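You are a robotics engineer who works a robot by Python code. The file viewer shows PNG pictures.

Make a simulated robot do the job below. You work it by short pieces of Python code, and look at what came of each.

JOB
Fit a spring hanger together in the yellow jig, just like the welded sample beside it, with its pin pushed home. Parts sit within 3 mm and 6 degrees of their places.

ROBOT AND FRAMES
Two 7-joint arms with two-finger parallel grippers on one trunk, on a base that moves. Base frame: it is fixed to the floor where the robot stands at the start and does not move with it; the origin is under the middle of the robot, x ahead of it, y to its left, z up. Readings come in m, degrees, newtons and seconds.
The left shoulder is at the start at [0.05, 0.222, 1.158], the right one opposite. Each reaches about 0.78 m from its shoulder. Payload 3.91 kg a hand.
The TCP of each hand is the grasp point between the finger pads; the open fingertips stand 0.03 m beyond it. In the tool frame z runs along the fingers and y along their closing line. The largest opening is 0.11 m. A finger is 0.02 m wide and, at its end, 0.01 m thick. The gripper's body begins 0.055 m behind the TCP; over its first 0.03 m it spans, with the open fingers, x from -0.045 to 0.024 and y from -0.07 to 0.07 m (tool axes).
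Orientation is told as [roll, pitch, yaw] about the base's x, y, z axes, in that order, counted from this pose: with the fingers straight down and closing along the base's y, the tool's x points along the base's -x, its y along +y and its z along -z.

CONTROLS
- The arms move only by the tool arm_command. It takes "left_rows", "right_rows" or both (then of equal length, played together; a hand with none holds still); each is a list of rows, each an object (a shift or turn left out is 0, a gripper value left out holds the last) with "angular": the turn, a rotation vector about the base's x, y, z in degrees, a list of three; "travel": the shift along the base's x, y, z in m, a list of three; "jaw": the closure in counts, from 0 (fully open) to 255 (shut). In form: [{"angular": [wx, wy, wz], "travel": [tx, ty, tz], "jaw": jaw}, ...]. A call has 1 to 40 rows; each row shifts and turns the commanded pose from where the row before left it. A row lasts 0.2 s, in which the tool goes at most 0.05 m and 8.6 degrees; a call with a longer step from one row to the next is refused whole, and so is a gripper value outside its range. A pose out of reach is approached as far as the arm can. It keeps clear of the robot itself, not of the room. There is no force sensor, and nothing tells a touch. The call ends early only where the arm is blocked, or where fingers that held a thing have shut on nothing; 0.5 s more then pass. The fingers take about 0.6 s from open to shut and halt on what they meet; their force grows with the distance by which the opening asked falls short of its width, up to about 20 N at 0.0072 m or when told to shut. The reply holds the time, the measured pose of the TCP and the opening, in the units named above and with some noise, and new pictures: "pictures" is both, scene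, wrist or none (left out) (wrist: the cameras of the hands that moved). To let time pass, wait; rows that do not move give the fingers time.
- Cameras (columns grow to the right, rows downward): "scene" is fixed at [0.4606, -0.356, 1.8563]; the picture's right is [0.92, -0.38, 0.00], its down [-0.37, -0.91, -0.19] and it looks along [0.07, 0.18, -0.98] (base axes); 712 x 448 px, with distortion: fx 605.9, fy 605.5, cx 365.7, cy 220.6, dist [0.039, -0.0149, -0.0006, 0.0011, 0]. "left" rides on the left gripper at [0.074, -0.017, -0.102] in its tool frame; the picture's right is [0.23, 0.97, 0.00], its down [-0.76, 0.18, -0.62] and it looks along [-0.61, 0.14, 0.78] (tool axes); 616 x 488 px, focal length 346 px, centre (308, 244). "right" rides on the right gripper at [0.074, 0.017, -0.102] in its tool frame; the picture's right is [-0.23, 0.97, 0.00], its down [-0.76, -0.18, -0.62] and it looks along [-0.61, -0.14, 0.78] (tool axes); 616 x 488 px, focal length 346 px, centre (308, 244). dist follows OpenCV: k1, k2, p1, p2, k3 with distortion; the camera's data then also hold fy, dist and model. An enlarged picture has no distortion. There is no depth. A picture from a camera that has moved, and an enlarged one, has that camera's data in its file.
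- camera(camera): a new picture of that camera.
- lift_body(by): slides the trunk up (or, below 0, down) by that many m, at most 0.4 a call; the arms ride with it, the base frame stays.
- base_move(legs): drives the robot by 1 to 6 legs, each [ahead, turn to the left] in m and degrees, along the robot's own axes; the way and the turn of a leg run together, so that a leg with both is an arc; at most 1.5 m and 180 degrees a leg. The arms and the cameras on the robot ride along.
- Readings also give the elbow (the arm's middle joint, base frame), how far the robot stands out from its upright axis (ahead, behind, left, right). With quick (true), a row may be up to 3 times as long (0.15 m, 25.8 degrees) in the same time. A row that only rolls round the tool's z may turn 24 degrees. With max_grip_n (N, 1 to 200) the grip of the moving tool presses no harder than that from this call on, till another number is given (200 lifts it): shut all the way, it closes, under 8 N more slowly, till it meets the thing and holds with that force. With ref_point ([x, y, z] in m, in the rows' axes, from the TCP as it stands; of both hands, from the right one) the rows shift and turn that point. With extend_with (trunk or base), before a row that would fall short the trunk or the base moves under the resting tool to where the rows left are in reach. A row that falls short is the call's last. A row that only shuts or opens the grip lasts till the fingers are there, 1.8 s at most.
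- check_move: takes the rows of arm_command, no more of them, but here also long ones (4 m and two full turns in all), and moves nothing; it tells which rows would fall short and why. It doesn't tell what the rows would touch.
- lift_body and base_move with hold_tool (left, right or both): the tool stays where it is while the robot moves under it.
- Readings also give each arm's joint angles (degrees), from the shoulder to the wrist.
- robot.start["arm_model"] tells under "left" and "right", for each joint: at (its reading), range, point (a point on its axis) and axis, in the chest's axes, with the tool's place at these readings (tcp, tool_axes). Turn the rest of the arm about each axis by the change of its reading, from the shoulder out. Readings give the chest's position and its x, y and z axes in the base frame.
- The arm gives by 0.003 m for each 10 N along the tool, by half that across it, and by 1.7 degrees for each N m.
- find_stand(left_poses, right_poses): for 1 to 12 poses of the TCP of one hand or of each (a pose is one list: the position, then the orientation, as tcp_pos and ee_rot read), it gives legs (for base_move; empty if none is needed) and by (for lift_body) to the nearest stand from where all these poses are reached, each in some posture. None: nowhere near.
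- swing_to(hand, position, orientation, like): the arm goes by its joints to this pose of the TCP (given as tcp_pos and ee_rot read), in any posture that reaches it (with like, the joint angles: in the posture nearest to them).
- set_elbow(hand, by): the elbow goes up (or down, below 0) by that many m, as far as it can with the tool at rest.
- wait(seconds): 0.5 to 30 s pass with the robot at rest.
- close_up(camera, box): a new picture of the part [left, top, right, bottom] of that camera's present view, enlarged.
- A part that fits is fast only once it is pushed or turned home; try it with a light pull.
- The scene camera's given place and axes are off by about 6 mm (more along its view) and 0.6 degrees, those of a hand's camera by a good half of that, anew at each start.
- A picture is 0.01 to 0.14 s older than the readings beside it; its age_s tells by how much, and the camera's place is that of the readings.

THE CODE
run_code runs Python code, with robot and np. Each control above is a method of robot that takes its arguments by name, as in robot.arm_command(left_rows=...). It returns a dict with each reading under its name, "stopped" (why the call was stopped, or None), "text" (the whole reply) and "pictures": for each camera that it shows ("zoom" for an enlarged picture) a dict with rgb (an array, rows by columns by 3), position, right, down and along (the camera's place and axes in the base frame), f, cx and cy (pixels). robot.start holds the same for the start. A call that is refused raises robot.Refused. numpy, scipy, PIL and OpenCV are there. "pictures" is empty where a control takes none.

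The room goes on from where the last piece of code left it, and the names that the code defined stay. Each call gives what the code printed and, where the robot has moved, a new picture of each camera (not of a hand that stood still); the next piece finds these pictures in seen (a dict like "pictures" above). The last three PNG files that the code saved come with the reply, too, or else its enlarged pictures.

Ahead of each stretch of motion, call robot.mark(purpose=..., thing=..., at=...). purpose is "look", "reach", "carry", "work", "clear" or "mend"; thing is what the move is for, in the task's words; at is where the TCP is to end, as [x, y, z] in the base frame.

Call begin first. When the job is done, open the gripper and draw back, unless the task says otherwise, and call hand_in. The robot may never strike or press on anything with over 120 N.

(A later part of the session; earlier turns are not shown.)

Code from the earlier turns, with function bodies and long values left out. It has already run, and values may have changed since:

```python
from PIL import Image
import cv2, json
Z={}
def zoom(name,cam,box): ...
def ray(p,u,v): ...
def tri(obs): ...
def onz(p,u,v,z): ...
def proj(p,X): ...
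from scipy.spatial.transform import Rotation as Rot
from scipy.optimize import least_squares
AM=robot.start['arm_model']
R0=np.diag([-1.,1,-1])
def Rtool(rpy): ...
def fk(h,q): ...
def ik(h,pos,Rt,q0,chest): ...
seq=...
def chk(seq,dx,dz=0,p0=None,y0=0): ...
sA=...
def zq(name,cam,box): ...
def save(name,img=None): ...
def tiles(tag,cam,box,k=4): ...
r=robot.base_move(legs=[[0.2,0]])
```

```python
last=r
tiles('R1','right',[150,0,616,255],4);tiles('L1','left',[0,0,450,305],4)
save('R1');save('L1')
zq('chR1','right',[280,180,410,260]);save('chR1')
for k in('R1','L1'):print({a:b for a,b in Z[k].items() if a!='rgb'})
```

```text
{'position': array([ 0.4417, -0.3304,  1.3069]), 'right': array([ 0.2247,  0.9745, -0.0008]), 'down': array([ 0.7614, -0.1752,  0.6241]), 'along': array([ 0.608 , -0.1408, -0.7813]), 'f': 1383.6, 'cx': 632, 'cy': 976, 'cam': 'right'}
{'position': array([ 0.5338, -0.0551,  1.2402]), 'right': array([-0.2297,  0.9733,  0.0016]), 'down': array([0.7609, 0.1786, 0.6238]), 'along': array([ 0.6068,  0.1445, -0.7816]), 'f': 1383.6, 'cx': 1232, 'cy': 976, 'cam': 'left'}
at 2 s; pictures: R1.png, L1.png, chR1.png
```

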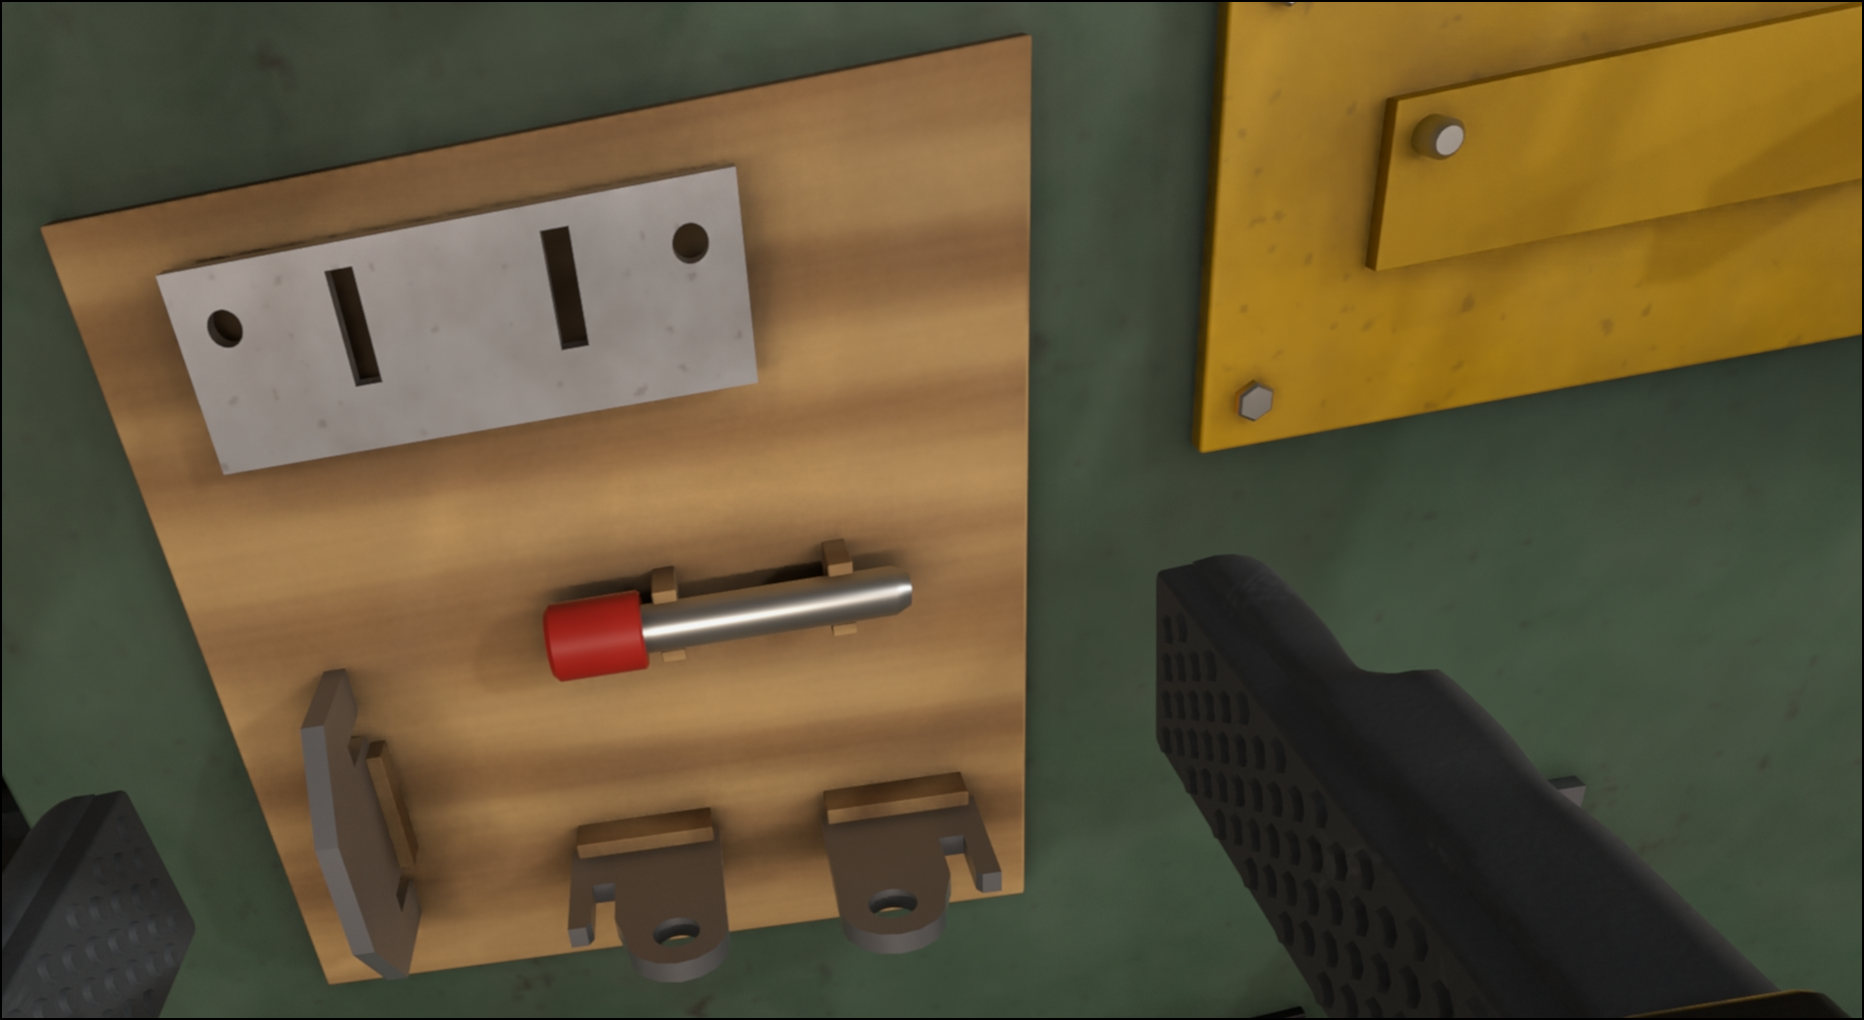

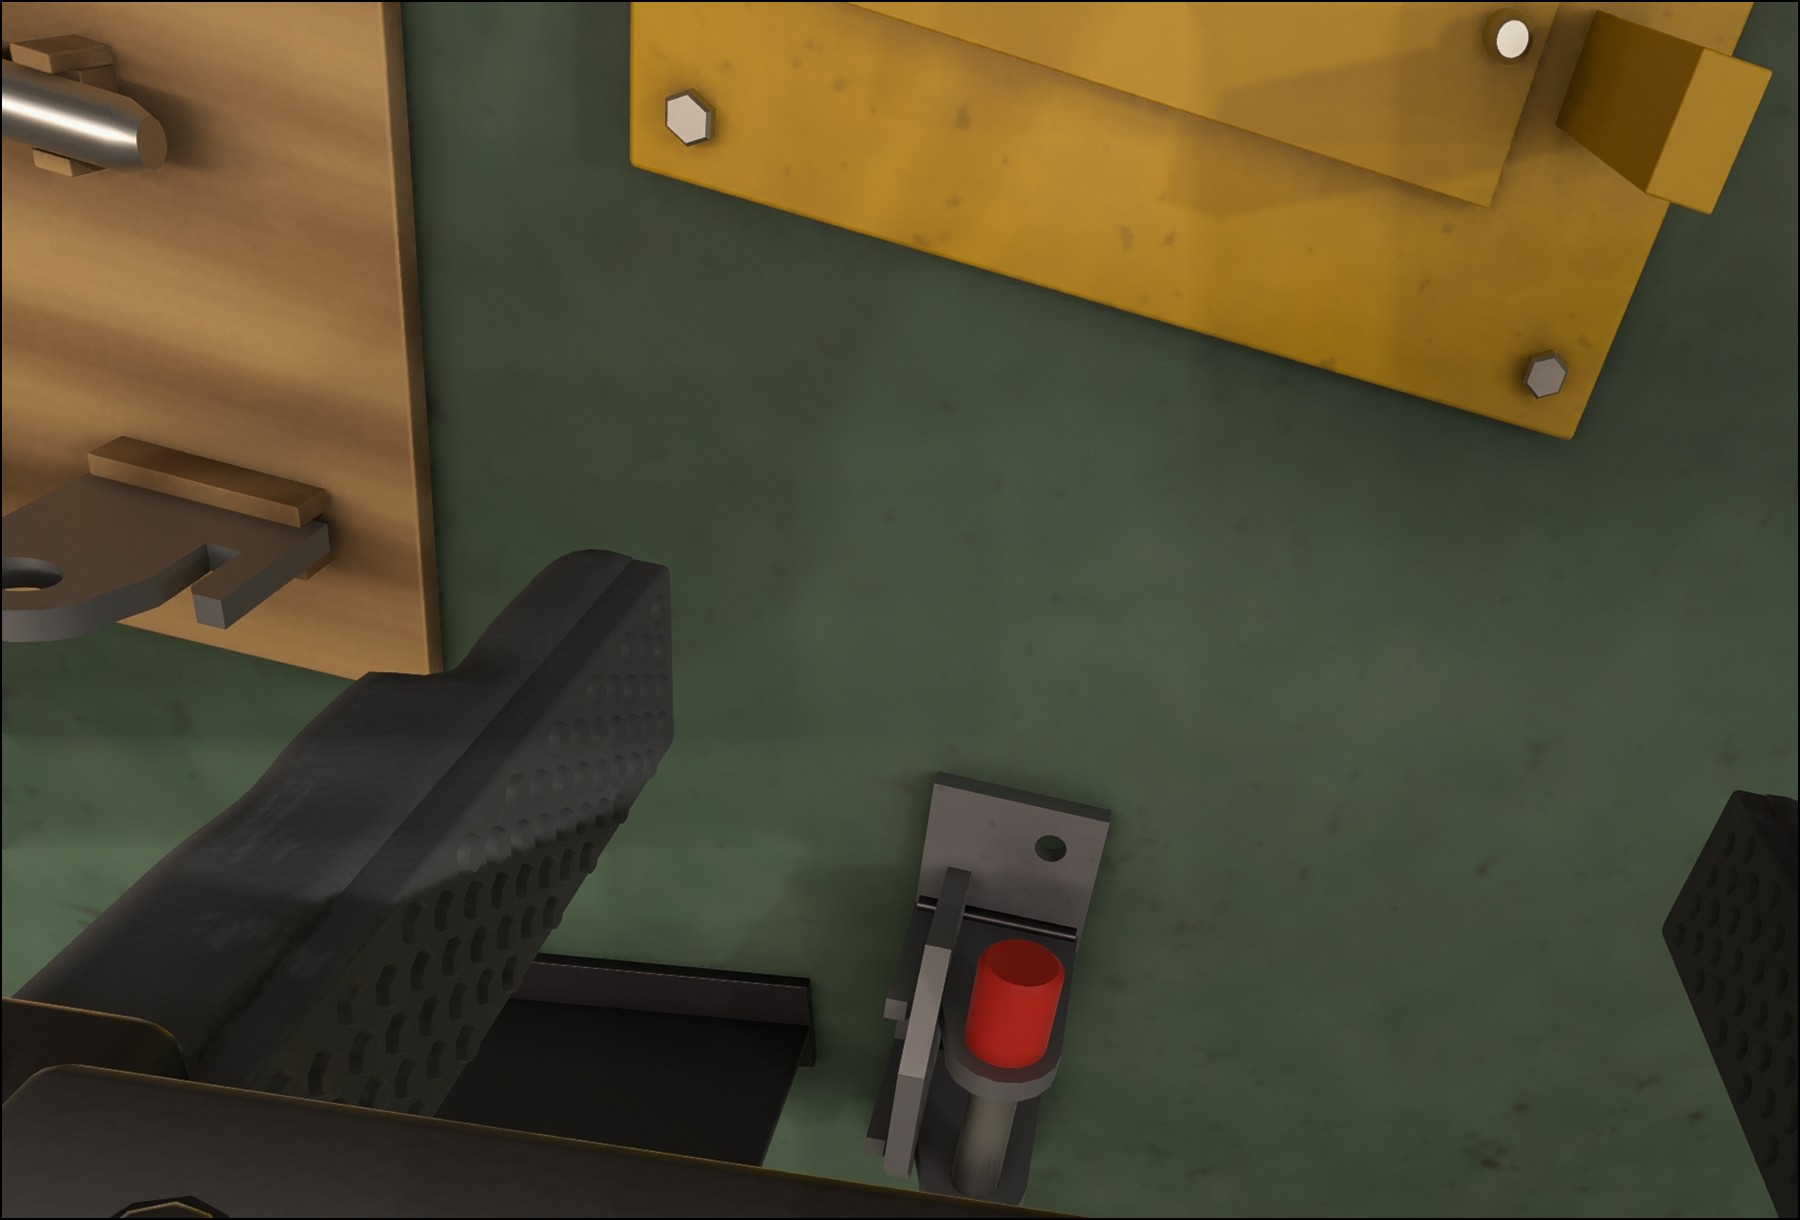

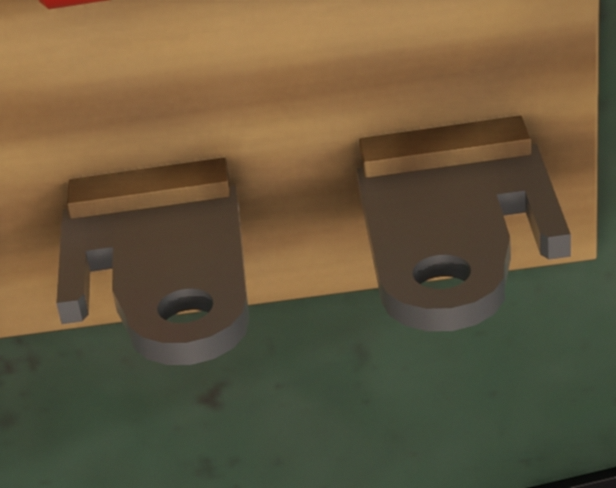

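```python
save('R0');save('L0');zq('sL1','left',[200,188,305,305]);save('sL1')
```

```text
at 2 s; pictures: R0.png, L0.png, sL1.png
```

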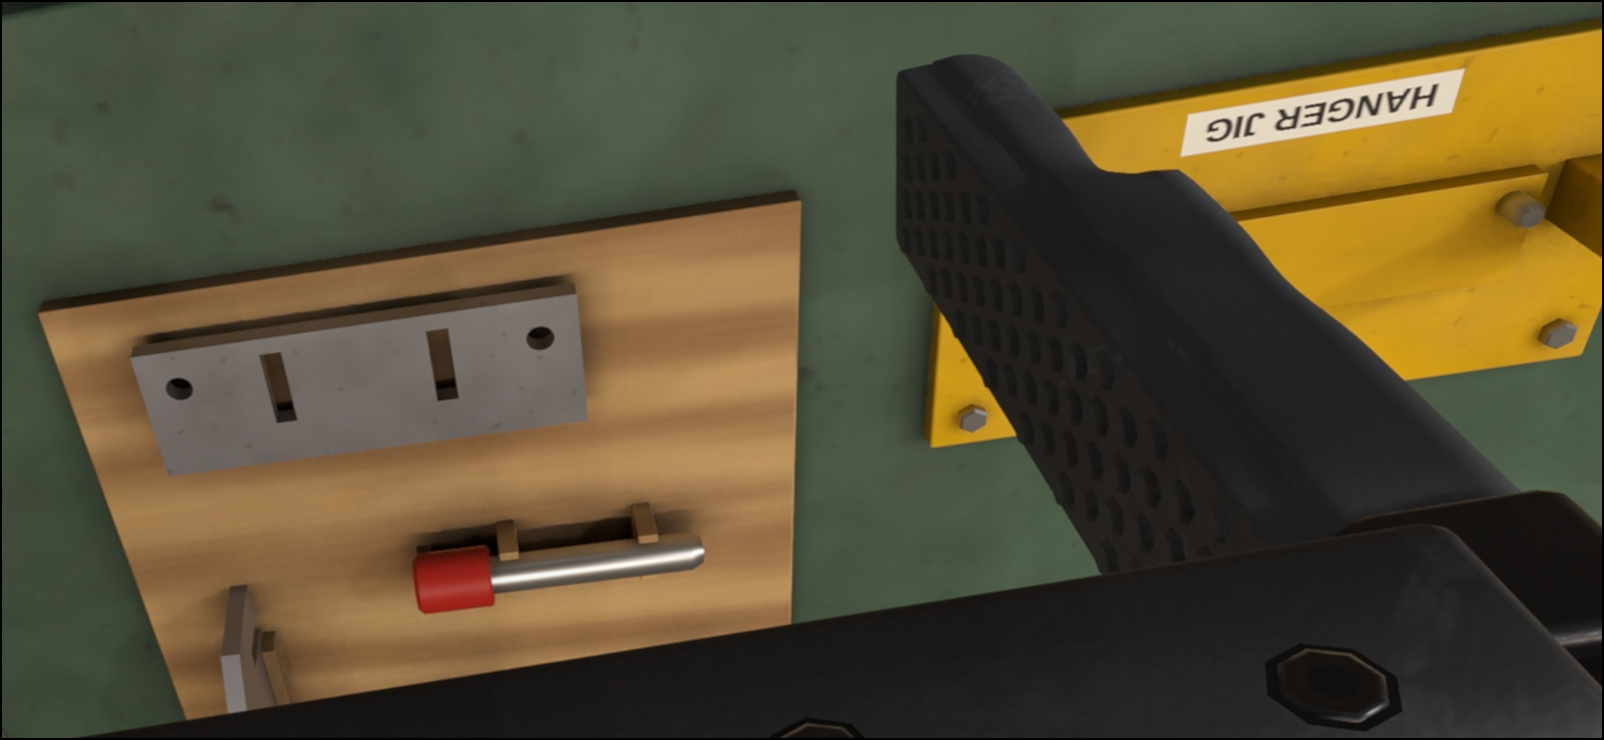

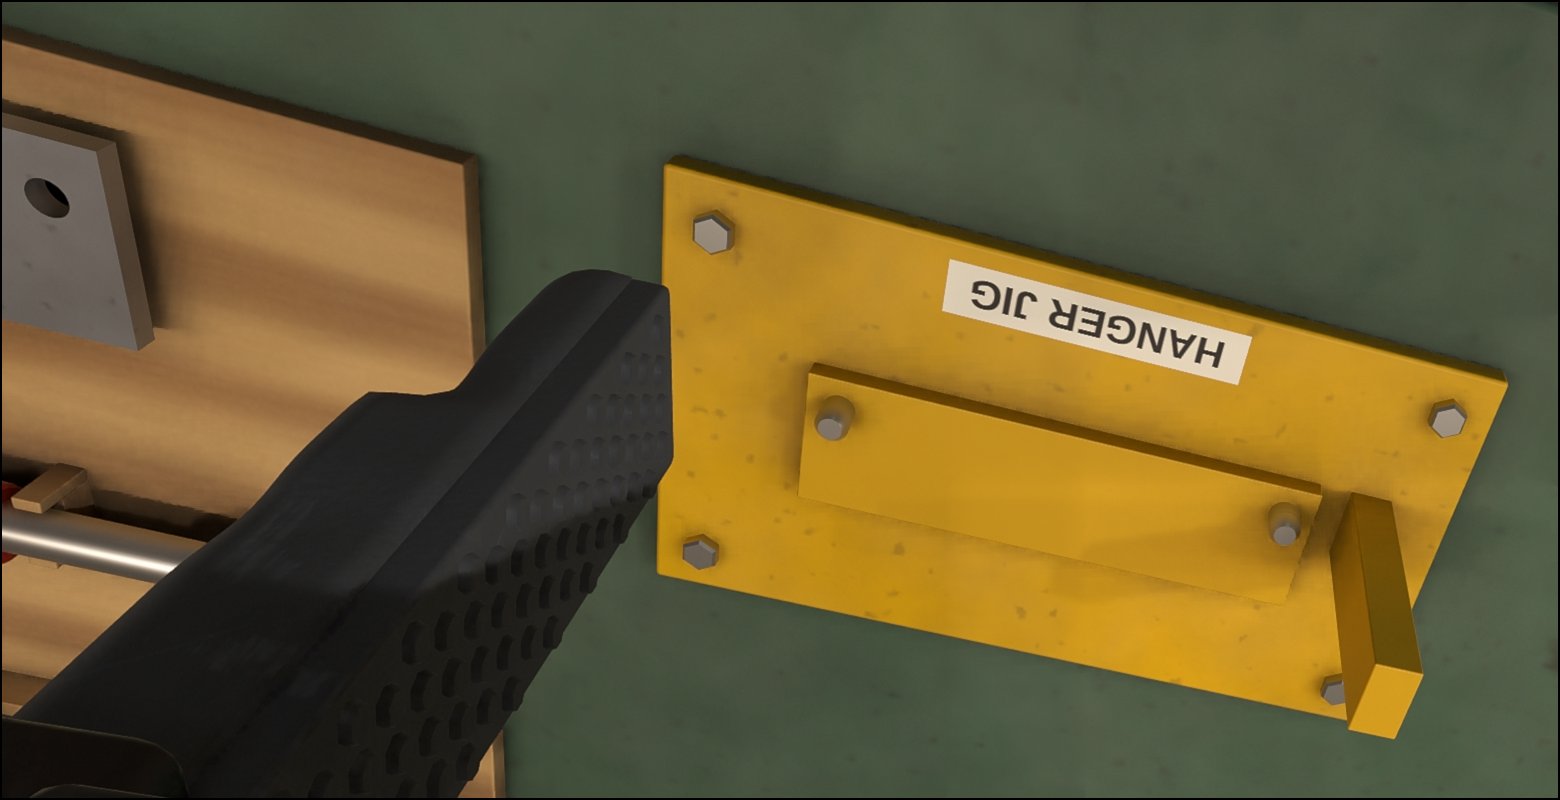

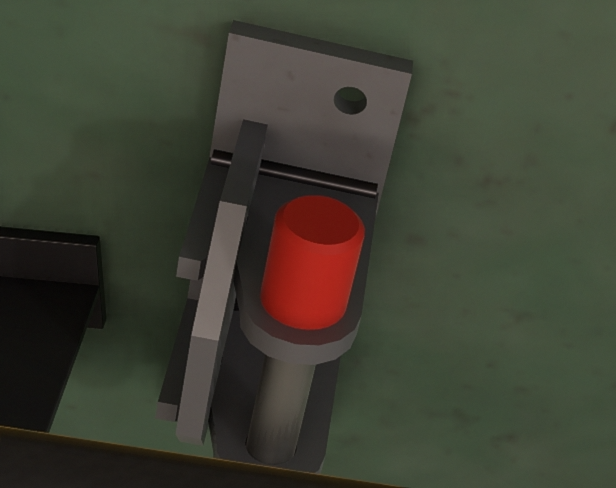

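```python
OBS={
'S0':dict(bA=(111,296),bB=(405,194),bC=(628,762),bD=(324,873),peg1=(262,342),peg2=(402,711),p1=(186,180),p2=(254,156),p3=(268,193),p4=(199,216),pb4=(220,319),pb3=(282,298),
l1=(149,475),l2=(192,460),l3=(279,694),l4=(236,710),ped1=(386,756),ped2=(505,714),ped3=(229,339),ped4=(346,298),b1=(525,1286),b2=(693,1227),b3=(879,1738),b4=(707,1802),h1=(590,1312),h2=(741,1736),
s11=(597,1424),s12=(691,1390),s13=(699,1414),s14=(605,1448),s21=(665,1617),s22=(760,1583),s23=(769,1608),s24=(674,1642),w1=(395,1063),w2=(1197,784),w3=(1535,1609),w4=(694,1920),
horn1=(1126,863),horn2=(1302,1301),c1=(1227,1586),c2=(1237,1611),c3=(1372,1562),c4=(1363,1537),sa=(934,248),sb=(996,392),sh=(990,274)),
'R1':dict(b1=(736,167),b2=(757,382),b3=(224,474),b4=(157,275),h1=(690,243),h2=(225,328),s11=(568,226),s12=(588,345),s13=(562,349),s14=(540,231),s21=(352,267),s22=(382,381),s23=(357,386),s24=(325,271),
w1=(1031,36),w2=(1024,892),w3=(330,984),w4=(41,228),bC=(1256,401),peg2=(1449,139),ped1=(1396,100),ped2=(1377,270),horn1=(991,881),horn2=(580,936),c1=(325,727),c2=(302,729),c3=(316,851),c4=(337,848)),
'L1':dict(bC=(687,119),bB=(1546,377),peg1=(1513,38),p1=(1772,72),p2=(1711,214),p3=(1646,192),p4=(1704,48),pb4=(1597,10),pb3=(1556,125),ped4=(1489,207),horn1=(208,611),sa=(1109,823),sb=(935,785),sh=(1050,848)),
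'R0':dict(b1=(577,294),b2=(587,419),b3=(168,474),b4=(133,357),h1=(540,337),h2=(179,388),s11=(447,329),s12=(458,398),s13=(437,401),s14=(427,331),s21=(281,352),s22=(297,420),s23=(277,422),s24=(260,355),
w1=(801,201),w4=(39,313),bC=(972,419),bB=(1559,334),peg1=(1530,215),l1=(1465,69),l2=(1452,112),l3=(1181,156),l4=(1188,114),ped3=(1547,174),c1=(240,654),c2=(222,656)),
'L0':dict(bD=(712,234),bA=(1447,420),bC=(699,553),peg2=(830,428),peg1=(1285,534),l4=(949,260),l3=(942,311),l2=(1238,384),l1=(1252,337),p1=(1422,674),p2=(1395,739),p3=(1349,729),p4=(1375,664),pb4=(1351,492),
ped1=(809,373),ped2=(799,496),ped3=(1322,494),b1=(96,151),b2=(137,350),h1=(47,197),w1=(464,164))}
LEVEL=[['bA','bB','bC','bD'],['peg1','peg2'],['p1','p2','p3','p4'],['l1','l2','l3','l4','pb3','pb4'],['ped1','ped2','ped3','ped4'],['b1','b2','b3','b4','h1','h2','s11','s12','s13','s14','s21','s22','s23','s24'],['w1','w2','w3','w4'],['sa','sb','sh']]
# fingertip inner corners, full-picture pixels: (sx, y, u, v)
FING={'right':[(1,.0551,1157/4+150,572/4),(-1,.0551,1158/4+150,742/4),(1,-.0551,125/4+150,792/4),(-1,-.0551,196/4+150,928/4)],
'left':[(1,-.0551,669/4,566/4),(-1,-.0551,674/4,740/4),(1,.0551,1736/4,790/4),(-1,.0551,1662/4,931/4)]}
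def mount(h):
    s=1 if h=='right' else -1;a=np.radians(13.1);b=np.radians(38.55)
    rt=np.array([-s*np.sin(a),np.cos(a),0]);out=np.array([np.cos(a),s*np.sin(a),0]);z=np.array([0,0,1.])
    al=-out*np.sin(b)+z*np.cos(b);dn=np.cross(al,rt)
    return np.array([0.074,s*0.0172,-0.1017]),np.stack([rt,dn,al],1)
def Rcam(p):
    U,_,V=np.linalg.svd(np.stack([p['right'],p['down'],p['along']],1));return U@V
rv=lambda v:Rot.from_rotvec(v).as_matrix()
RAW={};PT={};HE={}
def setcam(k,t,R): Z[k].update(position=t,right=R[:,0],down=R[:,1],along=R[:,2])
def BA(verbose=True):
    views=list(OBS)
    for k in views: RAW.setdefault(k,(np.array(Z[k]['position']),Rcam(Z[k])))
    names=sorted({n for k in views for n in OBS[k] if sum(n in OBS[j] for j in views)>1})
    X0=np.array([PT[n] if n in PT else tri([(k,*OBS[k][n]) for k in views if n in OBS[k]])[0] for n in names]);ix={n:i for i,n in enumerate(names)}
    cams=['scene','left','right'];nv=len(views)
    def un(x): return x[:18].reshape(3,6),x[18:18+6*nv].reshape(nv,6),x[18+6*nv:-2].reshape(-1,3),x[-2:]
    def pose(k,C,V):
        t,R=RAW[k];c=C[cams.index(Z[k]['cam'])];v=V[views.index(k)]
        return t+R@c[:3]+v[:3],rv(v[3:])@R@rv(c[3:])
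    def f(x,rep=False):
        C,V,X,g=un(x);r=[]
        for k in views:
            t,R=pose(k,C,V);ns=[n for n in OBS[k] if n in ix];d=(X[[ix[n] for n in ns]]-t)@R;p=Z[k]
            e=np.c_[p['cx']+p['f']*d[:,0]/d[:,2],p['cy']+p['f']*d[:,1]/d[:,2]]-np.array([OBS[k][n] for n in ns]);r.append(e.ravel()/p.get('sig',1.0))
            if rep: print(k,'rms',np.sqrt((e**2).mean()).round(2),[(n,ee.round(1).tolist()) for n,ee in zip(ns,e) if abs(ee).max()>2.5*p.get('sig',1.0)])
        for h in FING:
            t,R=mount(h);c=C[cams.index(h)];t=t+R@c[:3];R=R@rv(c[3:]);F=np.array(FING[h])
            d=(np.c_[F[:,0]*g[0],F[:,1],np.full(len(F),g[1])]-t)@R;e=np.c_[308+345.9*d[:,0]/d[:,2],244+345.9*d[:,1]/d[:,2]]-F[:,2:]
            r.append(e.ravel()/0.8)
            if rep: print(h,'fing',e.ravel().round(1))
        for G in LEVEL:
            z=X[[ix[n] for n in G if n in ix],2];r.append((z-z.mean())/0.0002)
        r+=[C[0]/np.r_[.006,.006,.012,[.01]*3],(C[1:]/np.r_[.0035,.0035,.005,[.006]*3]).ravel(),(V/np.r_[[.0005]*3,[.0013]*3]).ravel(),(g-[.01,.03])/[.001,.0005]]
        return np.concatenate(r)
    s=least_squares(f,np.r_[np.zeros(18+6*nv),X0.ravel(),.01,.03],x_scale=1e-3,loss='soft_l1',f_scale=2.0)
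    C,V,X,g=un(s.x)
    for k in views: setcam(k,*pose(k,C,V))
    for n in names: PT[n]=X[ix[n]]
    for i,c in enumerate(cams): HE[c]=C[i]
    if verbose:
        f(s.x,True);sd=np.sqrt(np.diag(np.linalg.inv(s.jac.T@s.jac)))
        print('C',C*1000);print('sd',sd[:18].reshape(3,6)*1000);print('V',V*1000,'g',g,'sdX',sd[18+6*nv:18+6*nv+3]*1000)
BA()
for n in PT: print(n,PT[n])
```

```text
S0 rms 2.47 [('c1', [-1.1, 15.7]), ('c2', [-1.1, 16.8]), ('c3', [-0.3, 2.7]), ('c4', [-0.2, 2.7])]
R1 rms 15.83 [('c1', [20.7, 51.5]), ('c2', [21.7, 52.6]), ('c3', [62.7, 0.6]), ('c4', [61.4, 0.5])]
L1 rms 0.38 []
R0 rms 0.64 []
L0 rms 0.53 []
right fing [ 0.2  0.3 -0.3 -0.  -0.  -0.3  0.2  0.1]
left fing [ 0.   0.1 -0.2  0.1  0.1 -0.1  0.1 -0.2]
C [[-1.2265 -6.2988  0.239   6.3173 -1.2266  5.198 ]
 [ 2.248  -0.3633  4.8685  0.7731 -1.4642  3.2463]
 [-0.778   1.3529  0.7583  8.8844  3.5836 -2.0337]]
sd [[2.6649 2.4972 1.5551 2.8884 3.2406 2.1239]
 [0.4451 0.5374 0.5659 2.7983 2.4842 1.7161]
 [0.3687 0.4956 0.576  2.2494 1.9283 1.6241]]
V [[ 0.0067  0.0385  0.007   0.1082 -0.0049 -0.0795]
 [-0.3764  0.2443  0.1373  0.9564  0.5588  0.8414]
 [ 0.1624 -0.0169 -0.2193 -0.4564  0.1208 -0.3558]
 [ 0.2071 -0.3642 -0.1039 -0.9747 -0.0984 -0.5485]
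 [-0.0175  0.0836  0.1772  0.6021 -0.1898  0.0287]] g [0.0096 0.03  ] sdX [0.8029 0.6063 1.349 ]
b1 [ 0.5078 -0.3156  0.8647]
b2 [ 0.5654 -0.3193  0.8647]
b3 [ 0.5553 -0.4884  0.8646]
b4 [ 0.4977 -0.4846  0.8647]
bA [0.5085 0.0567 0.8528]
bB [0.6182 0.0525 0.8527]
bC [ 0.6092 -0.1669  0.8528]
bD [ 0.4995 -0.1624  0.8528]
c1 [ 0.6784 -0.4957  0.8451]
c2 [ 0.6778 -0.5043  0.845 ]
c3 [ 0.7389 -0.5102  0.8001]
c4 [ 0.7401 -0.5018  0.7987]
h1 [ 0.5237 -0.3316  0.8647]
h2 [ 0.5155 -0.4711  0.8647]
horn1 [ 0.7343 -0.2683  0.9082]
horn2 [ 0.7259 -0.4139  0.9079]
l1 [ 0.4968 -0.0078  0.8498]
l2 [ 0.5125 -0.0084  0.8498]
l3 [ 0.5091 -0.098   0.8498]
l4 [ 0.4933 -0.0975  0.8498]
p1 [0.5412 0.0489 0.9411]
p2 [0.5646 0.0482 0.9411]
p3 [0.5639 0.0347 0.9411]
p4 [0.5406 0.0355 0.9411]
pb3 [0.5642 0.0347 0.8498]
pb4 [0.5408 0.0355 0.8498]
ped1 [ 0.5339 -0.1338  0.8565]
ped2 [ 0.5771 -0.1351  0.8565]
ped3 [0.5404 0.0252 0.8565]
ped4 [0.5836 0.0235 0.8565]
peg1 [0.5495 0.0152 0.8683]
peg2 [ 0.5439 -0.1242  0.8684]
s11 [ 0.5118 -0.365   0.8647]
s12 [ 0.5439 -0.3669  0.8647]
s13 [ 0.5433 -0.3748  0.8647]
s14 [ 0.5112 -0.3729  0.8647]
s21 [ 0.5081 -0.4285  0.8647]
s22 [ 0.54   -0.4305  0.8647]
s23 [ 0.5396 -0.4385  0.8647]
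s24 [ 0.5075 -0.4366  0.8647]
sa [ 0.7841 -0.0359  0.8468]
sb [ 0.7821 -0.0931  0.8468]
sh [ 0.7982 -0.053   0.8468]
w1 [ 0.4972 -0.2302  0.8481]
w2 [ 0.786  -0.2471  0.8482]
w3 [ 0.7689 -0.5355  0.8482]
w4 [ 0.4803 -0.5184  0.8481]
at 2 s; pictures: none, as the robot has not moved
```

```python
OBS['R1'].update(c5=(325,727),c6=(302,729),c1=(337,848),c2=(316,851),c4=(374,954),c3=(354,956))
del OBS['R0']['c1'],OBS['R0']['c2'];OBS['R0'].update(c5=(240,654),c6=(222,656));OBS['S0'].update(c5=(1109,1616),c6=(1119,1643))
PT.clear();BA()
for n in ['b1','b2','b3','b4','h1','h2','peg1','peg2','c1','c2','c3','c4','c5','c6','horn1','horn2','ped1','l1','w1']: print(n,PT[n])
CH=np.array([0.2068,-0.0006,1.159])
def ikz(h,pos,Rt,q0,ez):
    m=AM[h]
    def f(q):
        p,R,pts=fk(h,q)
        return np.r_[(p+CH-pos)*1000,Rot.from_matrix(R@Rt.T).as_rotvec()*300,(pts[3][2]+CH[2]-ez)*300]
    s=least_squares(f,q0,method='lm');return s.x,np.linalg.norm(s.fun)
seq=[('pre',[0.53,-0.41,0.98],-93)]+seq
for ez in (1.08,1.13):
    print(ez)
    for n,p,y in seq:
        q,e=ikz('right',np.array(p),Rtool([0,0,y]),np.array([60,50,-60,100,-100,90,-150-y]),ez);print(n,q.round(0),round(e,1))
```

```text
S0 rms 0.49 []
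R1 rms 0.42 []
L1 rms 0.33 []
R0 rms 0.61 []
L0 rms 0.52 []
right fing [ 0.1  0.1 -0.3 -0.1 -0.1 -0.2  0.2  0.2]
left fing [ 0.1  0.2 -0.1  0.2  0.1 -0.1  0.1 -0.2]
C [[-2.7532 -2.6958  0.1535  9.9129  0.6989  4.5925]
 [ 2.1503 -0.6832  4.7895 -1.3377 -0.9838  3.3293]
 [-0.5402  1.3398  0.792   8.7728  2.2379 -1.4663]]
sd [[2.6482 2.2644 1.5452 2.702  3.2265 2.0956]
 [0.4412 0.5344 0.5646 2.7653 2.4615 1.6846]
 [0.3614 0.4907 0.5741 2.2119 1.8824 1.5996]]
V [[-0.0104  0.0237  0.0032  0.1401 -0.0544 -0.0765]
 [ 0.0119  0.3198  0.1161  1.0146  0.863   0.1312]
 [ 0.0804 -0.1013 -0.1605 -0.357  -0.1587 -0.3969]
 [ 0.0188 -0.2567 -0.0329 -0.8054 -0.5639  0.055 ]
 [-0.101   0.0211  0.073   0.423   0.153  -0.0242]] g [0.0096 0.03  ] sdX [0.7921 0.6025 1.3271]
b1 [ 0.5082 -0.3157  0.8643]
b2 [ 0.5659 -0.3194  0.8643]
b3 [ 0.5556 -0.4886  0.8643]
b4 [ 0.498  -0.4849  0.8643]
h1 [ 0.5241 -0.3317  0.8643]
h2 [ 0.5157 -0.4713  0.8643]
peg1 [0.55   0.0154 0.8679]
peg2 [ 0.5446 -0.1243  0.868 ]
c1 [ 0.6649 -0.4813  0.9194]
c2 [ 0.6648 -0.489   0.9187]
c3 [ 0.7083 -0.4915  0.9198]
c4 [ 0.7088 -0.4839  0.9203]
c5 [ 0.6334 -0.4789  0.8931]
c6 [ 0.633  -0.4871  0.8926]
horn1 [ 0.735  -0.2686  0.9077]
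horn2 [ 0.7263 -0.4143  0.9075]
ped1 [ 0.5345 -0.1338  0.856 ]
l1 [ 0.4973 -0.0076  0.8495]
w1 [ 0.4977 -0.2303  0.8477]
1.08
pre [ -1.  74.  14. 119. -99. 109. -62.] 0.0
base [ -13.   75.    5.  116. -107.   89.  -66.] 0.0
jig [  73.   28.  -92.  113. -107.   87.   -4.] 0.0
ch1 [  67.   45.  -63.   74. -108.   95.  -65.] 0.0
up [  67.   41.  -48.   75. -115.  110.  -67.] 0.0
mid [  69.   39.  -60.  105. -102.  109.   15.] 0.0
j1 [  73.   22.  -83.  114. -104.   97.   90.] 0.0
mid [  67.   44.  -58.  106. -102.  109.   11.] 0.0
ch2 [  64.   50.  -57.   69. -110.   95.  -76.] 0.0
mid [  67.   44.  -58.  106. -102.  109.  -79.] 0.0
j2 [  71.   35.  -80.  121. -104.   97.  -96.] 0.0
cross0 [  57.   60.  -48.   64. -110.   93. -182.] 0.0
j3 [  73.   27.  -80.  112. -104.   97.   -7.] 0.0
cross180 [  57.   60.  -48.   64. -110.   93.   -2.] 0.0
pin [  46.   68.  -49.   96. -105.   91.  -67.] 0.0
pinj [  70.   38.  -79.  123. -104.   97.   -8.] 0.0
1.13
pre [ 161.   96. -155.  119.  -92.   98.  -60.] 0.0
base [ 165.   95. -180.  116. -101.   79.  -63.] 0.0
jig [  85.   27. -104.  113. -101.   77.   -2.] 0.0
ch1 [ 82.  48. -89.  74. -94.  84. -63.] 0.0
up [ 81.  47. -73.  76. -99.  99. -63.] 0.0
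mid [ 82.  43. -77. 105. -94.  98.  16.] 0.0
j1 [ 84.  22. -94. 114. -97.  87.  92.] 0.0
mid [ 81.  48. -76. 106. -94.  98.  12.] 0.0
ch2 [ 81.  53. -87.  69. -93.  84. -74.] 0.0
mid [ 81.  48. -76. 106. -94.  98. -78.] 0.0
j2 [ 84.  36. -93. 121. -98.  87. -94.] 0.0
cross0 [  78.   64.  -86.   64.  -92.   82. -180.] 0.0
j3 [ 84.  28. -93. 112. -97.  86.  -6.] 0.0
cross180 [ 78.  64. -86.  64. -92.  82.   0.] 0.0
pin [ 74.  72. -85.  96. -96.  80. -65.] 0.0
pinj [ 83.  39. -93. 123. -98.  87.  -6.] 0.0
at 2 s; pictures: none, as the robot has not moved
```

```python
def rpy_of(R): return Rot.from_matrix(R@R0).as_euler('xyz',degrees=True)
tm,Rm=mount('left');J=np.array([0.553,-0.06,0.89])
box=np.array([[x,y,z] for x in(.53,.59) for y in(-.15,.025) for z in(.856,.95)])
cands=[]
for az in (30,35,42):
  for dist in (0.30,0.34,0.38):
    for el in (32,):
      for v0 in (110,170):
        a,e=np.radians([az,el]);d=np.array([-np.sin(a)*np.cos(e),np.cos(a)*np.cos(e),np.sin(e)]);c=J+dist*d
        dt=Rm@np.array([0,(v0-244)/346,1]);dt/=np.linalg.norm(dt)
        Ra=Rot.align_vectors([-d],[R0@dt])[0].as_matrix()
        for sp in (0,):
            R=rv(d*np.radians(sp))@Ra@R0;tcp=c-R@tm
            P=(box-c)@(R@Rm);uv=P[:,:2]/P[:,2:]*346+[308,244]
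            rows=[{'travel':(tcp-last['left_tcp_pos']).tolist(),'angular':Rot.from_matrix(R@R0.T).as_rotvec(degrees=True).tolist()}]
            t=robot.check_move(left_rows=rows)['text']
            tips=[tcp+R@np.array([0,s*.065,.03]) for s in(1,-1)]
            print(len(cands),az,dist,v0,tcp.round(3),rpy_of(R).round(0),'wr',(tcp-R[:,2]*.19).round(2),'tips',np.round(tips,2).tolist(),uv.min(0).round(),uv.max(0).round(),t[:110]);cands.append((tcp,R))
```

```text
0 30 0.3 110 [0.514 0.083 1.001] [-49. -21.  -8.] wr [0.49 0.23 1.12] tips [[0.54, 0.1, 0.94], [0.5, 0.02, 1.03]] [184.  47.] [425. 231.] every row is in reach
1 30 0.3 170 [0.499 0.073 0.993] [-45. -18. -18.] wr [0.5  0.21 1.12] tips [[0.53, 0.09, 0.93], [0.47, 0.01, 1.02]] [190. 118.] [420. 285.] every row is in reach
2 30 0.34 110 [0.497 0.112 1.022] [-49. -21.  -8.] wr [0.47 0.26 1.14] tips [[0.52, 0.13, 0.96], [0.48, 0.05, 1.05]] [198.  54.] [409. 215.] every row is in reach
3 30 0.34 170 [0.482 0.102 1.014] [-45. -18. -18.] wr [0.48 0.24 1.14] tips [[0.51, 0.12, 0.95], [0.45, 0.04, 1.04]] [203. 123.] [406. 268.] every row is in reach
4 30 0.38 110 [0.48  0.142 1.044] [-49. -21.  -8.] wr [0.45 0.29 1.16] tips [[0.51, 0.16, 0.98], [0.46, 0.08, 1.07]] [209.  59.] [396. 202.] left hand would fall short: row 1 (row 1: joint 4 at its end (1 is at the shoulder); short by 0.032 m and 7.0 
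5 30 0.38 170 [0.465 0.132 1.035] [-45. -18. -18.] wr [0.47 0.27 1.16] tips [[0.49, 0.15, 0.97], [0.44, 0.07, 1.06]] [214. 127.] [395. 256.] every row is in reach
6 35 0.3 110 [0.502 0.077 1.004] [-46. -24.  -6.] wr [0.46 0.22 1.12] tips [[0.53, 0.1, 0.94], [0.48, 0.01, 1.03]] [181.  42.] [427. 235.] left hand would fall short: row 1 (row 1: joint 4 at its end (1 is at the shoulder); short by 0.018 m and 4.0 
7 35 0.3 170 [0.487 0.067 0.994] [-42. -21. -16.] wr [0.48 0.2  1.13] tips [[0.52, 0.09, 0.93], [0.46, 0.0, 1.01]] [187. 113.] [420. 287.] every row is in reach
8 35 0.34 110 [0.482 0.104 1.025] [-46. -24.  -6.] wr [0.44 0.25 1.15] tips [[0.51, 0.13, 0.96], [0.46, 0.04, 1.05]] [195.  49.] [410. 218.] left hand would fall short: row 1 (row 1: joint 4 at its end (1 is at the shoulder); short by 0.043 m and 11.0
9 35 0.34 170 [0.468 0.094 1.015] [-42. -21. -16.] wr [0.46 0.23 1.15] tips [[0.5, 0.11, 0.95], [0.44, 0.03, 1.04]] [201. 119.] [406. 271.] left hand would fall short: row 1 (row 1: joint 4 at its end (1 is at the shoulder); short by 0.03 m and 7.0 d
10 35 0.38 110 [0.463 0.132 1.046] [-46. -24.  -6.] wr [0.42 0.27 1.17] tips [[0.49, 0.15, 0.98], [0.44, 0.07, 1.07]] [207.  55.] [397. 205.] left hand would fall short: row 1 (row 1: joint 4 at its end (1 is at the shoulder); short by 0.062 m and 14.0
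11 35 0.38 170 [0.448 0.122 1.036] [-42. -21. -16.] wr [0.44 0.26 1.17] tips [[0.48, 0.14, 0.97], [0.42, 0.06, 1.06]] [212. 124.] [395. 258.] left hand would fall short: row 1 (row 1: joint 4 at its end (1 is at the shoulder); short by 0.052 m and 10.0
12 42 0.3 110 [0.485 0.066 1.007] [-42. -28.  -5.] wr [0.43 0.2  1.13] tips [[0.52, 0.09, 0.95], [0.47, -0.0, 1.03]] [176.  36.] [428. 237.] left hand would fall short: row 1 (row 1: joint 4 at its end (1 is at the shoulder); short by 0.044 m and 11.0
13 42 0.3 170 [0.472 0.056 0.995] [-38. -24. -14.] wr [0.44 0.18 1.13] tips [[0.5, 0.08, 0.94], [0.45, -0.01, 1.01]] [183. 109.] [421. 289.] left hand would fall short: row 1 (row 1: joint 4 at its end (1 is at the shoulder); short by 0.031 m and 7.0 
14 42 0.34 110 [0.462 0.091 1.028] [-42. -28.  -5.] wr [0.4  0.22 1.15] tips [[0.5, 0.12, 0.97], [0.45, 0.02, 1.05]] [191.  44.] [412. 220.] left hand would fall short: row 1 (row 1: joint 4 at its end (1 is at the shoulder); short by 0.062 m and 15.0
15 42 0.34 170 [0.449 0.081 1.017] [-38. -24. -14.] wr [0.42 0.21 1.15] tips [[0.48, 0.11, 0.96], [0.43, 0.02, 1.03]] [197. 115.] [407. 273.] left hand would fall short: row 1 (row 1: joint 4 at its end (1 is at the shoulder); short by 0.055 m and 11.0
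16 42 0.38 110 [0.439 0.117 1.049] [-42. -28.  -5.] wr [0.38 0.25 1.17] tips [[0.47, 0.14, 0.99], [0.42, 0.05, 1.07]] [203.  50.] [399. 208.] left hand would fall short: row 1 (row 1: joint 4 at its end (1 is at the shoulder); short by 0.079 m and 17.0
17 42 0.38 170 [0.426 0.106 1.038] [-38. -24. -14.] wr [0.4  0.23 1.18] tips [[0.46, 0.13, 0.98], [0.4, 0.04, 1.05]] [209. 120.] [396. 261.] left hand would fall short: row 1 (row 1: joint 4 at its end (1 is at the shoulder); short by 0.073 m and 14.0
at 2 s; pictures: scene
```

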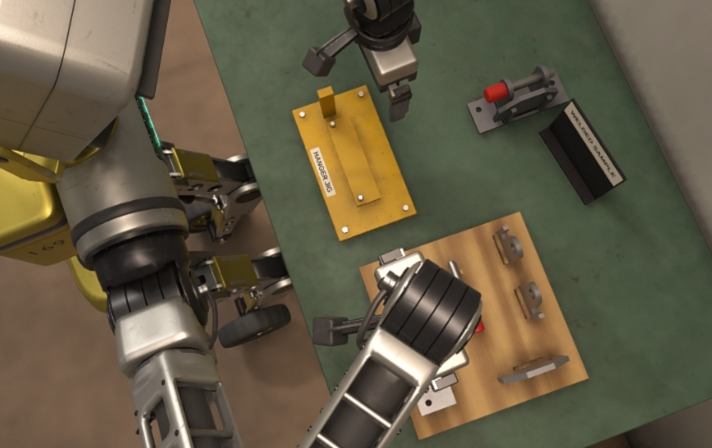

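```python
CMD={'left':[np.array([0.6082,-0.0378,1.1385]),Rtool([0,0,0.1])],'right':[None,None]}
JAW={'left':0,'right':0}
def jaw(op): return int(round(255*(1-op/0.1102)))
def mkrows(h,wps,Rt=None,j=None,vmax=0.2,acc=0.5,rad=0.03,rot=(0,1),jr=(0,0.6),wmax=40):
    p0,Rs=CMD[h];P=[p0]+[np.array(w,float) for w in wps];pts=[P[0]]
    for i in range(1,len(P)-1):
        a,b,c=P[i-1:i+2];la,lc=np.linalg.norm(a-b),np.linalg.norm(c-b)
        ra=min(rad,la*.5);rc=min(rad,lc*.5);A=b+(a-b)/la*ra;Cc=b+(c-b)/lc*rc
        pts+=[(1-t)**2*A+2*t*(1-t)*b+t*t*Cc for t in np.linspace(0,1,12)]
    pts=np.array(pts+[P[-1]]);s=np.r_[0,np.cumsum(np.linalg.norm(np.diff(pts,axis=0),axis=1)+1e-9)];L=s[-1]
    w=np.zeros(3) if Rt is None else Rot.from_matrix(Rt@Rs.T).as_rotvec(degrees=True)
    for n in range(1,41):
        T=n*.2;ta=min(T/2,0.5);t=np.linspace(0,T,n+1);v=1/(T-ta)
        u=np.where(t<ta,v*t*t/(2*ta),np.where(t>T-ta,1-v*(T-t)**2/(2*ta),v*(t-ta/2)))
        ur=np.clip((u-rot[0])/(rot[1]-rot[0]),0,1)
        if v*L<=vmax and v*L/ta<=acc and np.diff(ur).max()*np.linalg.norm(w)<=wmax*.2: break
    X=np.stack([np.interp(u*L,s,pts[:,k]) for k in range(3)],1);rows=[]
    for i in range(n):
        row={'travel':(X[i+1]-X[i]).tolist(),'angular':(w*(ur[i+1]-ur[i])).tolist()}
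        if j is not None and u[i+1]>=jr[0]: row['jaw']=j
        rows.append(row)
    return rows,P[-1],(Rs if Rt is None else Rt)
def show(r,h='right'):
    global last;last=r
    print('stopped',r['stopped'],'t',r['clock'],'tcp',r[h+'_tcp_pos'],r[h+'_ee_rot'],'open',r[h+'_opening'],'q',r[h+'_joint angles'],'el',r[h+'_elbow'],'trunk',r['trunk travel left (down, up)'])
    print('  cmd',CMD[h][0],rpy_of(CMD[h][1]).round(2))
    if r['stopped']: print(r['text'])
def go(wps,Rt=None,h='right',dry=False,**k):
    rows,p,R=mkrows(h,wps,Rt,**k)
    t=robot.check_move(**{h+'_rows':rows})['text']
    if dry or 'every row is in reach' not in t:
        print(len(rows),'rows:',t)
        if dry: return
        raise RuntimeError('not in reach')
    r=robot.arm_command(**{h+'_rows':rows});CMD[h]=[p,R];show(r,h);return r
def grip(j,**k):
    r=robot.arm_command(right_rows=[{'jaw':j}],**k);show(r);return r
a,e=np.radians([29,32]);d=np.array([-np.sin(a)*np.cos(e),np.cos(a)*np.cos(e),np.sin(e)]);c=J+0.405*d
dt=Rm@np.array([0,(170-244)/346,1]);dt/=np.linalg.norm(dt)
RL=Rot.align_vectors([-d],[R0@dt])[0].as_matrix()@R0;pL=c-RL@tm;print(pL,rpy_of(RL))
robot.mark(purpose='clear',thing='yellow jig',at=pL.tolist())
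go([pL],RL,h='left')
bc=np.mean([PT[n] for n in('b1','b2','b3','b4')],0);print(bc)
robot.mark(purpose='reach',thing='base plate',at=[bc[0],bc[1],0.884])
pre=np.array([bc[0],bc[1],0.96]);q,e=ikz('right',pre,Rtool([0,0,-93.4]),np.array([10,70,-5,118,-105,105,-62.]),1.055);print(q,e)
r=robot.swing_to(hand='right',position=pre.tolist(),orientation=[0,0,-93.4],like=[20,68,-15,118,-105,108,-62]);CMD['right']=[pre,Rtool([0,0,-93.4])];show(r)
```

```text
[0.4579 0.1521 1.048 ] [-46.0191 -17.6525 -18.4095]
stopped None t 4.4 tcp [0.4597, 0.1508, 1.0473] [-46.1, -17.7, -18.1] open 0.1103 q [84.3, 88.4, -80.5, 143.9, -54.0, 54.7, -160.2] el [0.2833, 0.5202, 1.1583] trunk [-0.4, 0.082]
  cmd [0.4579 0.1521 1.048 ] [-46.02 -17.65 -18.41]
[ 0.5319 -0.4022  0.8643]
[   0.9204   68.7645   10.8022  119.7427 -103.5567  110.1824  -61.1419] 2.855496727021077e-13
stopped None t 7.3 tcp [0.5312, -0.4018, 0.9604] [-0.2, 0.1, -93.2] open 0.1102 q [26.8, 93.4, -30.6, 119.5, -89.1, 85.5, -58.8] el [0.269, -0.5196, 1.1731] trunk [-0.4, 0.082]
  cmd [ 0.5319 -0.4022  0.96  ] [  0.    0.  -93.4]
at 7 s; pictures: scene, right, left
```

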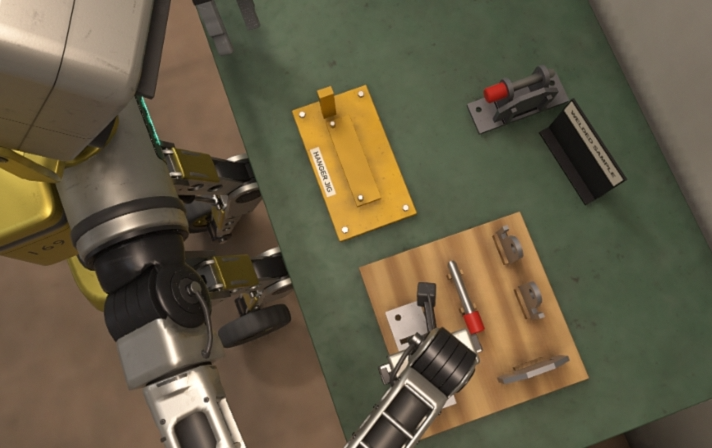

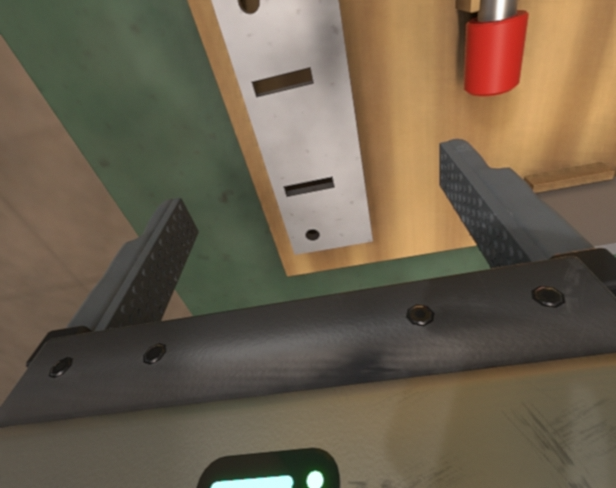

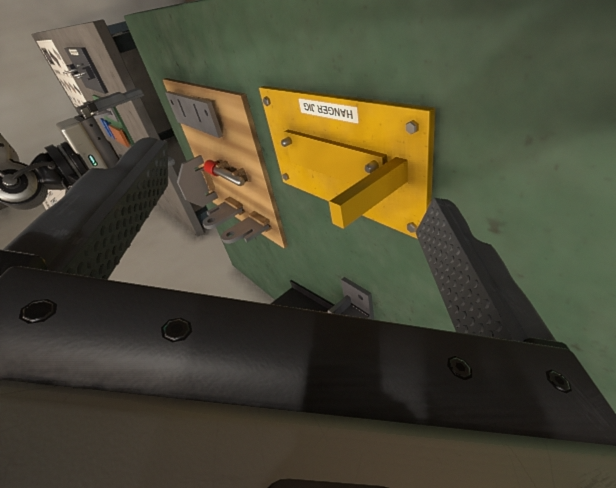

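```python
def snap(tag,cam,box,k=4):
    p=tiles(tag,cam,box,k);t,R=np.array(p['position']),Rcam(p);RAW[tag]=(t,R)
    if cam=='scene': setcam(tag,Z['S0']['position'],Rcam(Z['S0']))
    else: c=HE[cam];setcam(tag,t+R@c[:3],R@rv(c[3:]))
    return p
def pred(tag,names=None):
    H,W=Z[tag]['rgb'].shape[:2];o={}
    for n in names or PT:
        u=proj(tag,PT[n])
        if 0<u[0]<W and 0<u[1]<H:o[n]=tuple(u.round().astype(int).tolist())
    print(tag,o)
snap('R2','right',[200,0,616,290],3);snap('L2','left',[150,65,445,320],6);save('R2');save('L2');pred('R2');pred('L2')
```

```text
R2 {'b3': (522, 719), 'b4': (288, 759), 'c1': (1182, 741), 'c2': (1170, 770), 'c5': (925, 684), 'c6': (918, 714), 'h2': (342, 701), 's11': (160, 239), 's12': (339, 194), 's13': (348, 243), 's14': (174, 285), 's21': (255, 554), 's22': (403, 524), 's23': (410, 557), 's24': (265, 586), 'w4': (267, 824)}
L2 {'b1': (353, 228), 'b2': (425, 435), 'b3': (175, 337), 'b4': (101, 158), 'bA': (1581, 380), 'bB': (1579, 981), 'bC': (821, 671), 'bD': (707, 218), 'c1': (177, 704), 'c2': (170, 697), 'c3': (216, 802), 'c4': (224, 809), 'c5': (208, 591), 'c6': (200, 585), 'h1': (349, 283), 'h2': (142, 218), 'horn1': (583, 1046), 'horn2': (358, 886), 'l1': (1252, 256), 'l2': (1261, 351), 'l3': (918, 284), 'l4': (901, 201), 'p1': (1150, 847), 'p2': (1171, 982), 'p3': (1106, 950), 'p4': (1083, 819), 'pb3': (1489, 681), 'pb4': (1485, 553), 'ped1': (814, 397), 'ped2': (858, 582), 'ped3': (1408, 557), 'ped4': (1421, 782), 'peg1': (1319, 626), 'peg2': (810, 471), 's11': (279, 230), 's12': (321, 342), 's13': (308, 337), 's14': (267, 226), 's21': (185, 203), 's22': (226, 308), 's23': (216, 304), 's24': (174, 199), 'sa': (1316, 1384), 'sb': (1155, 1285), 'sh': (1272, 1392), 'w1': (558, 182), 'w2': (817, 1098), 'w3': (389,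 819), 'w4': (85, 81)}
at 7 s; pictures: R2.png, L2.png
```

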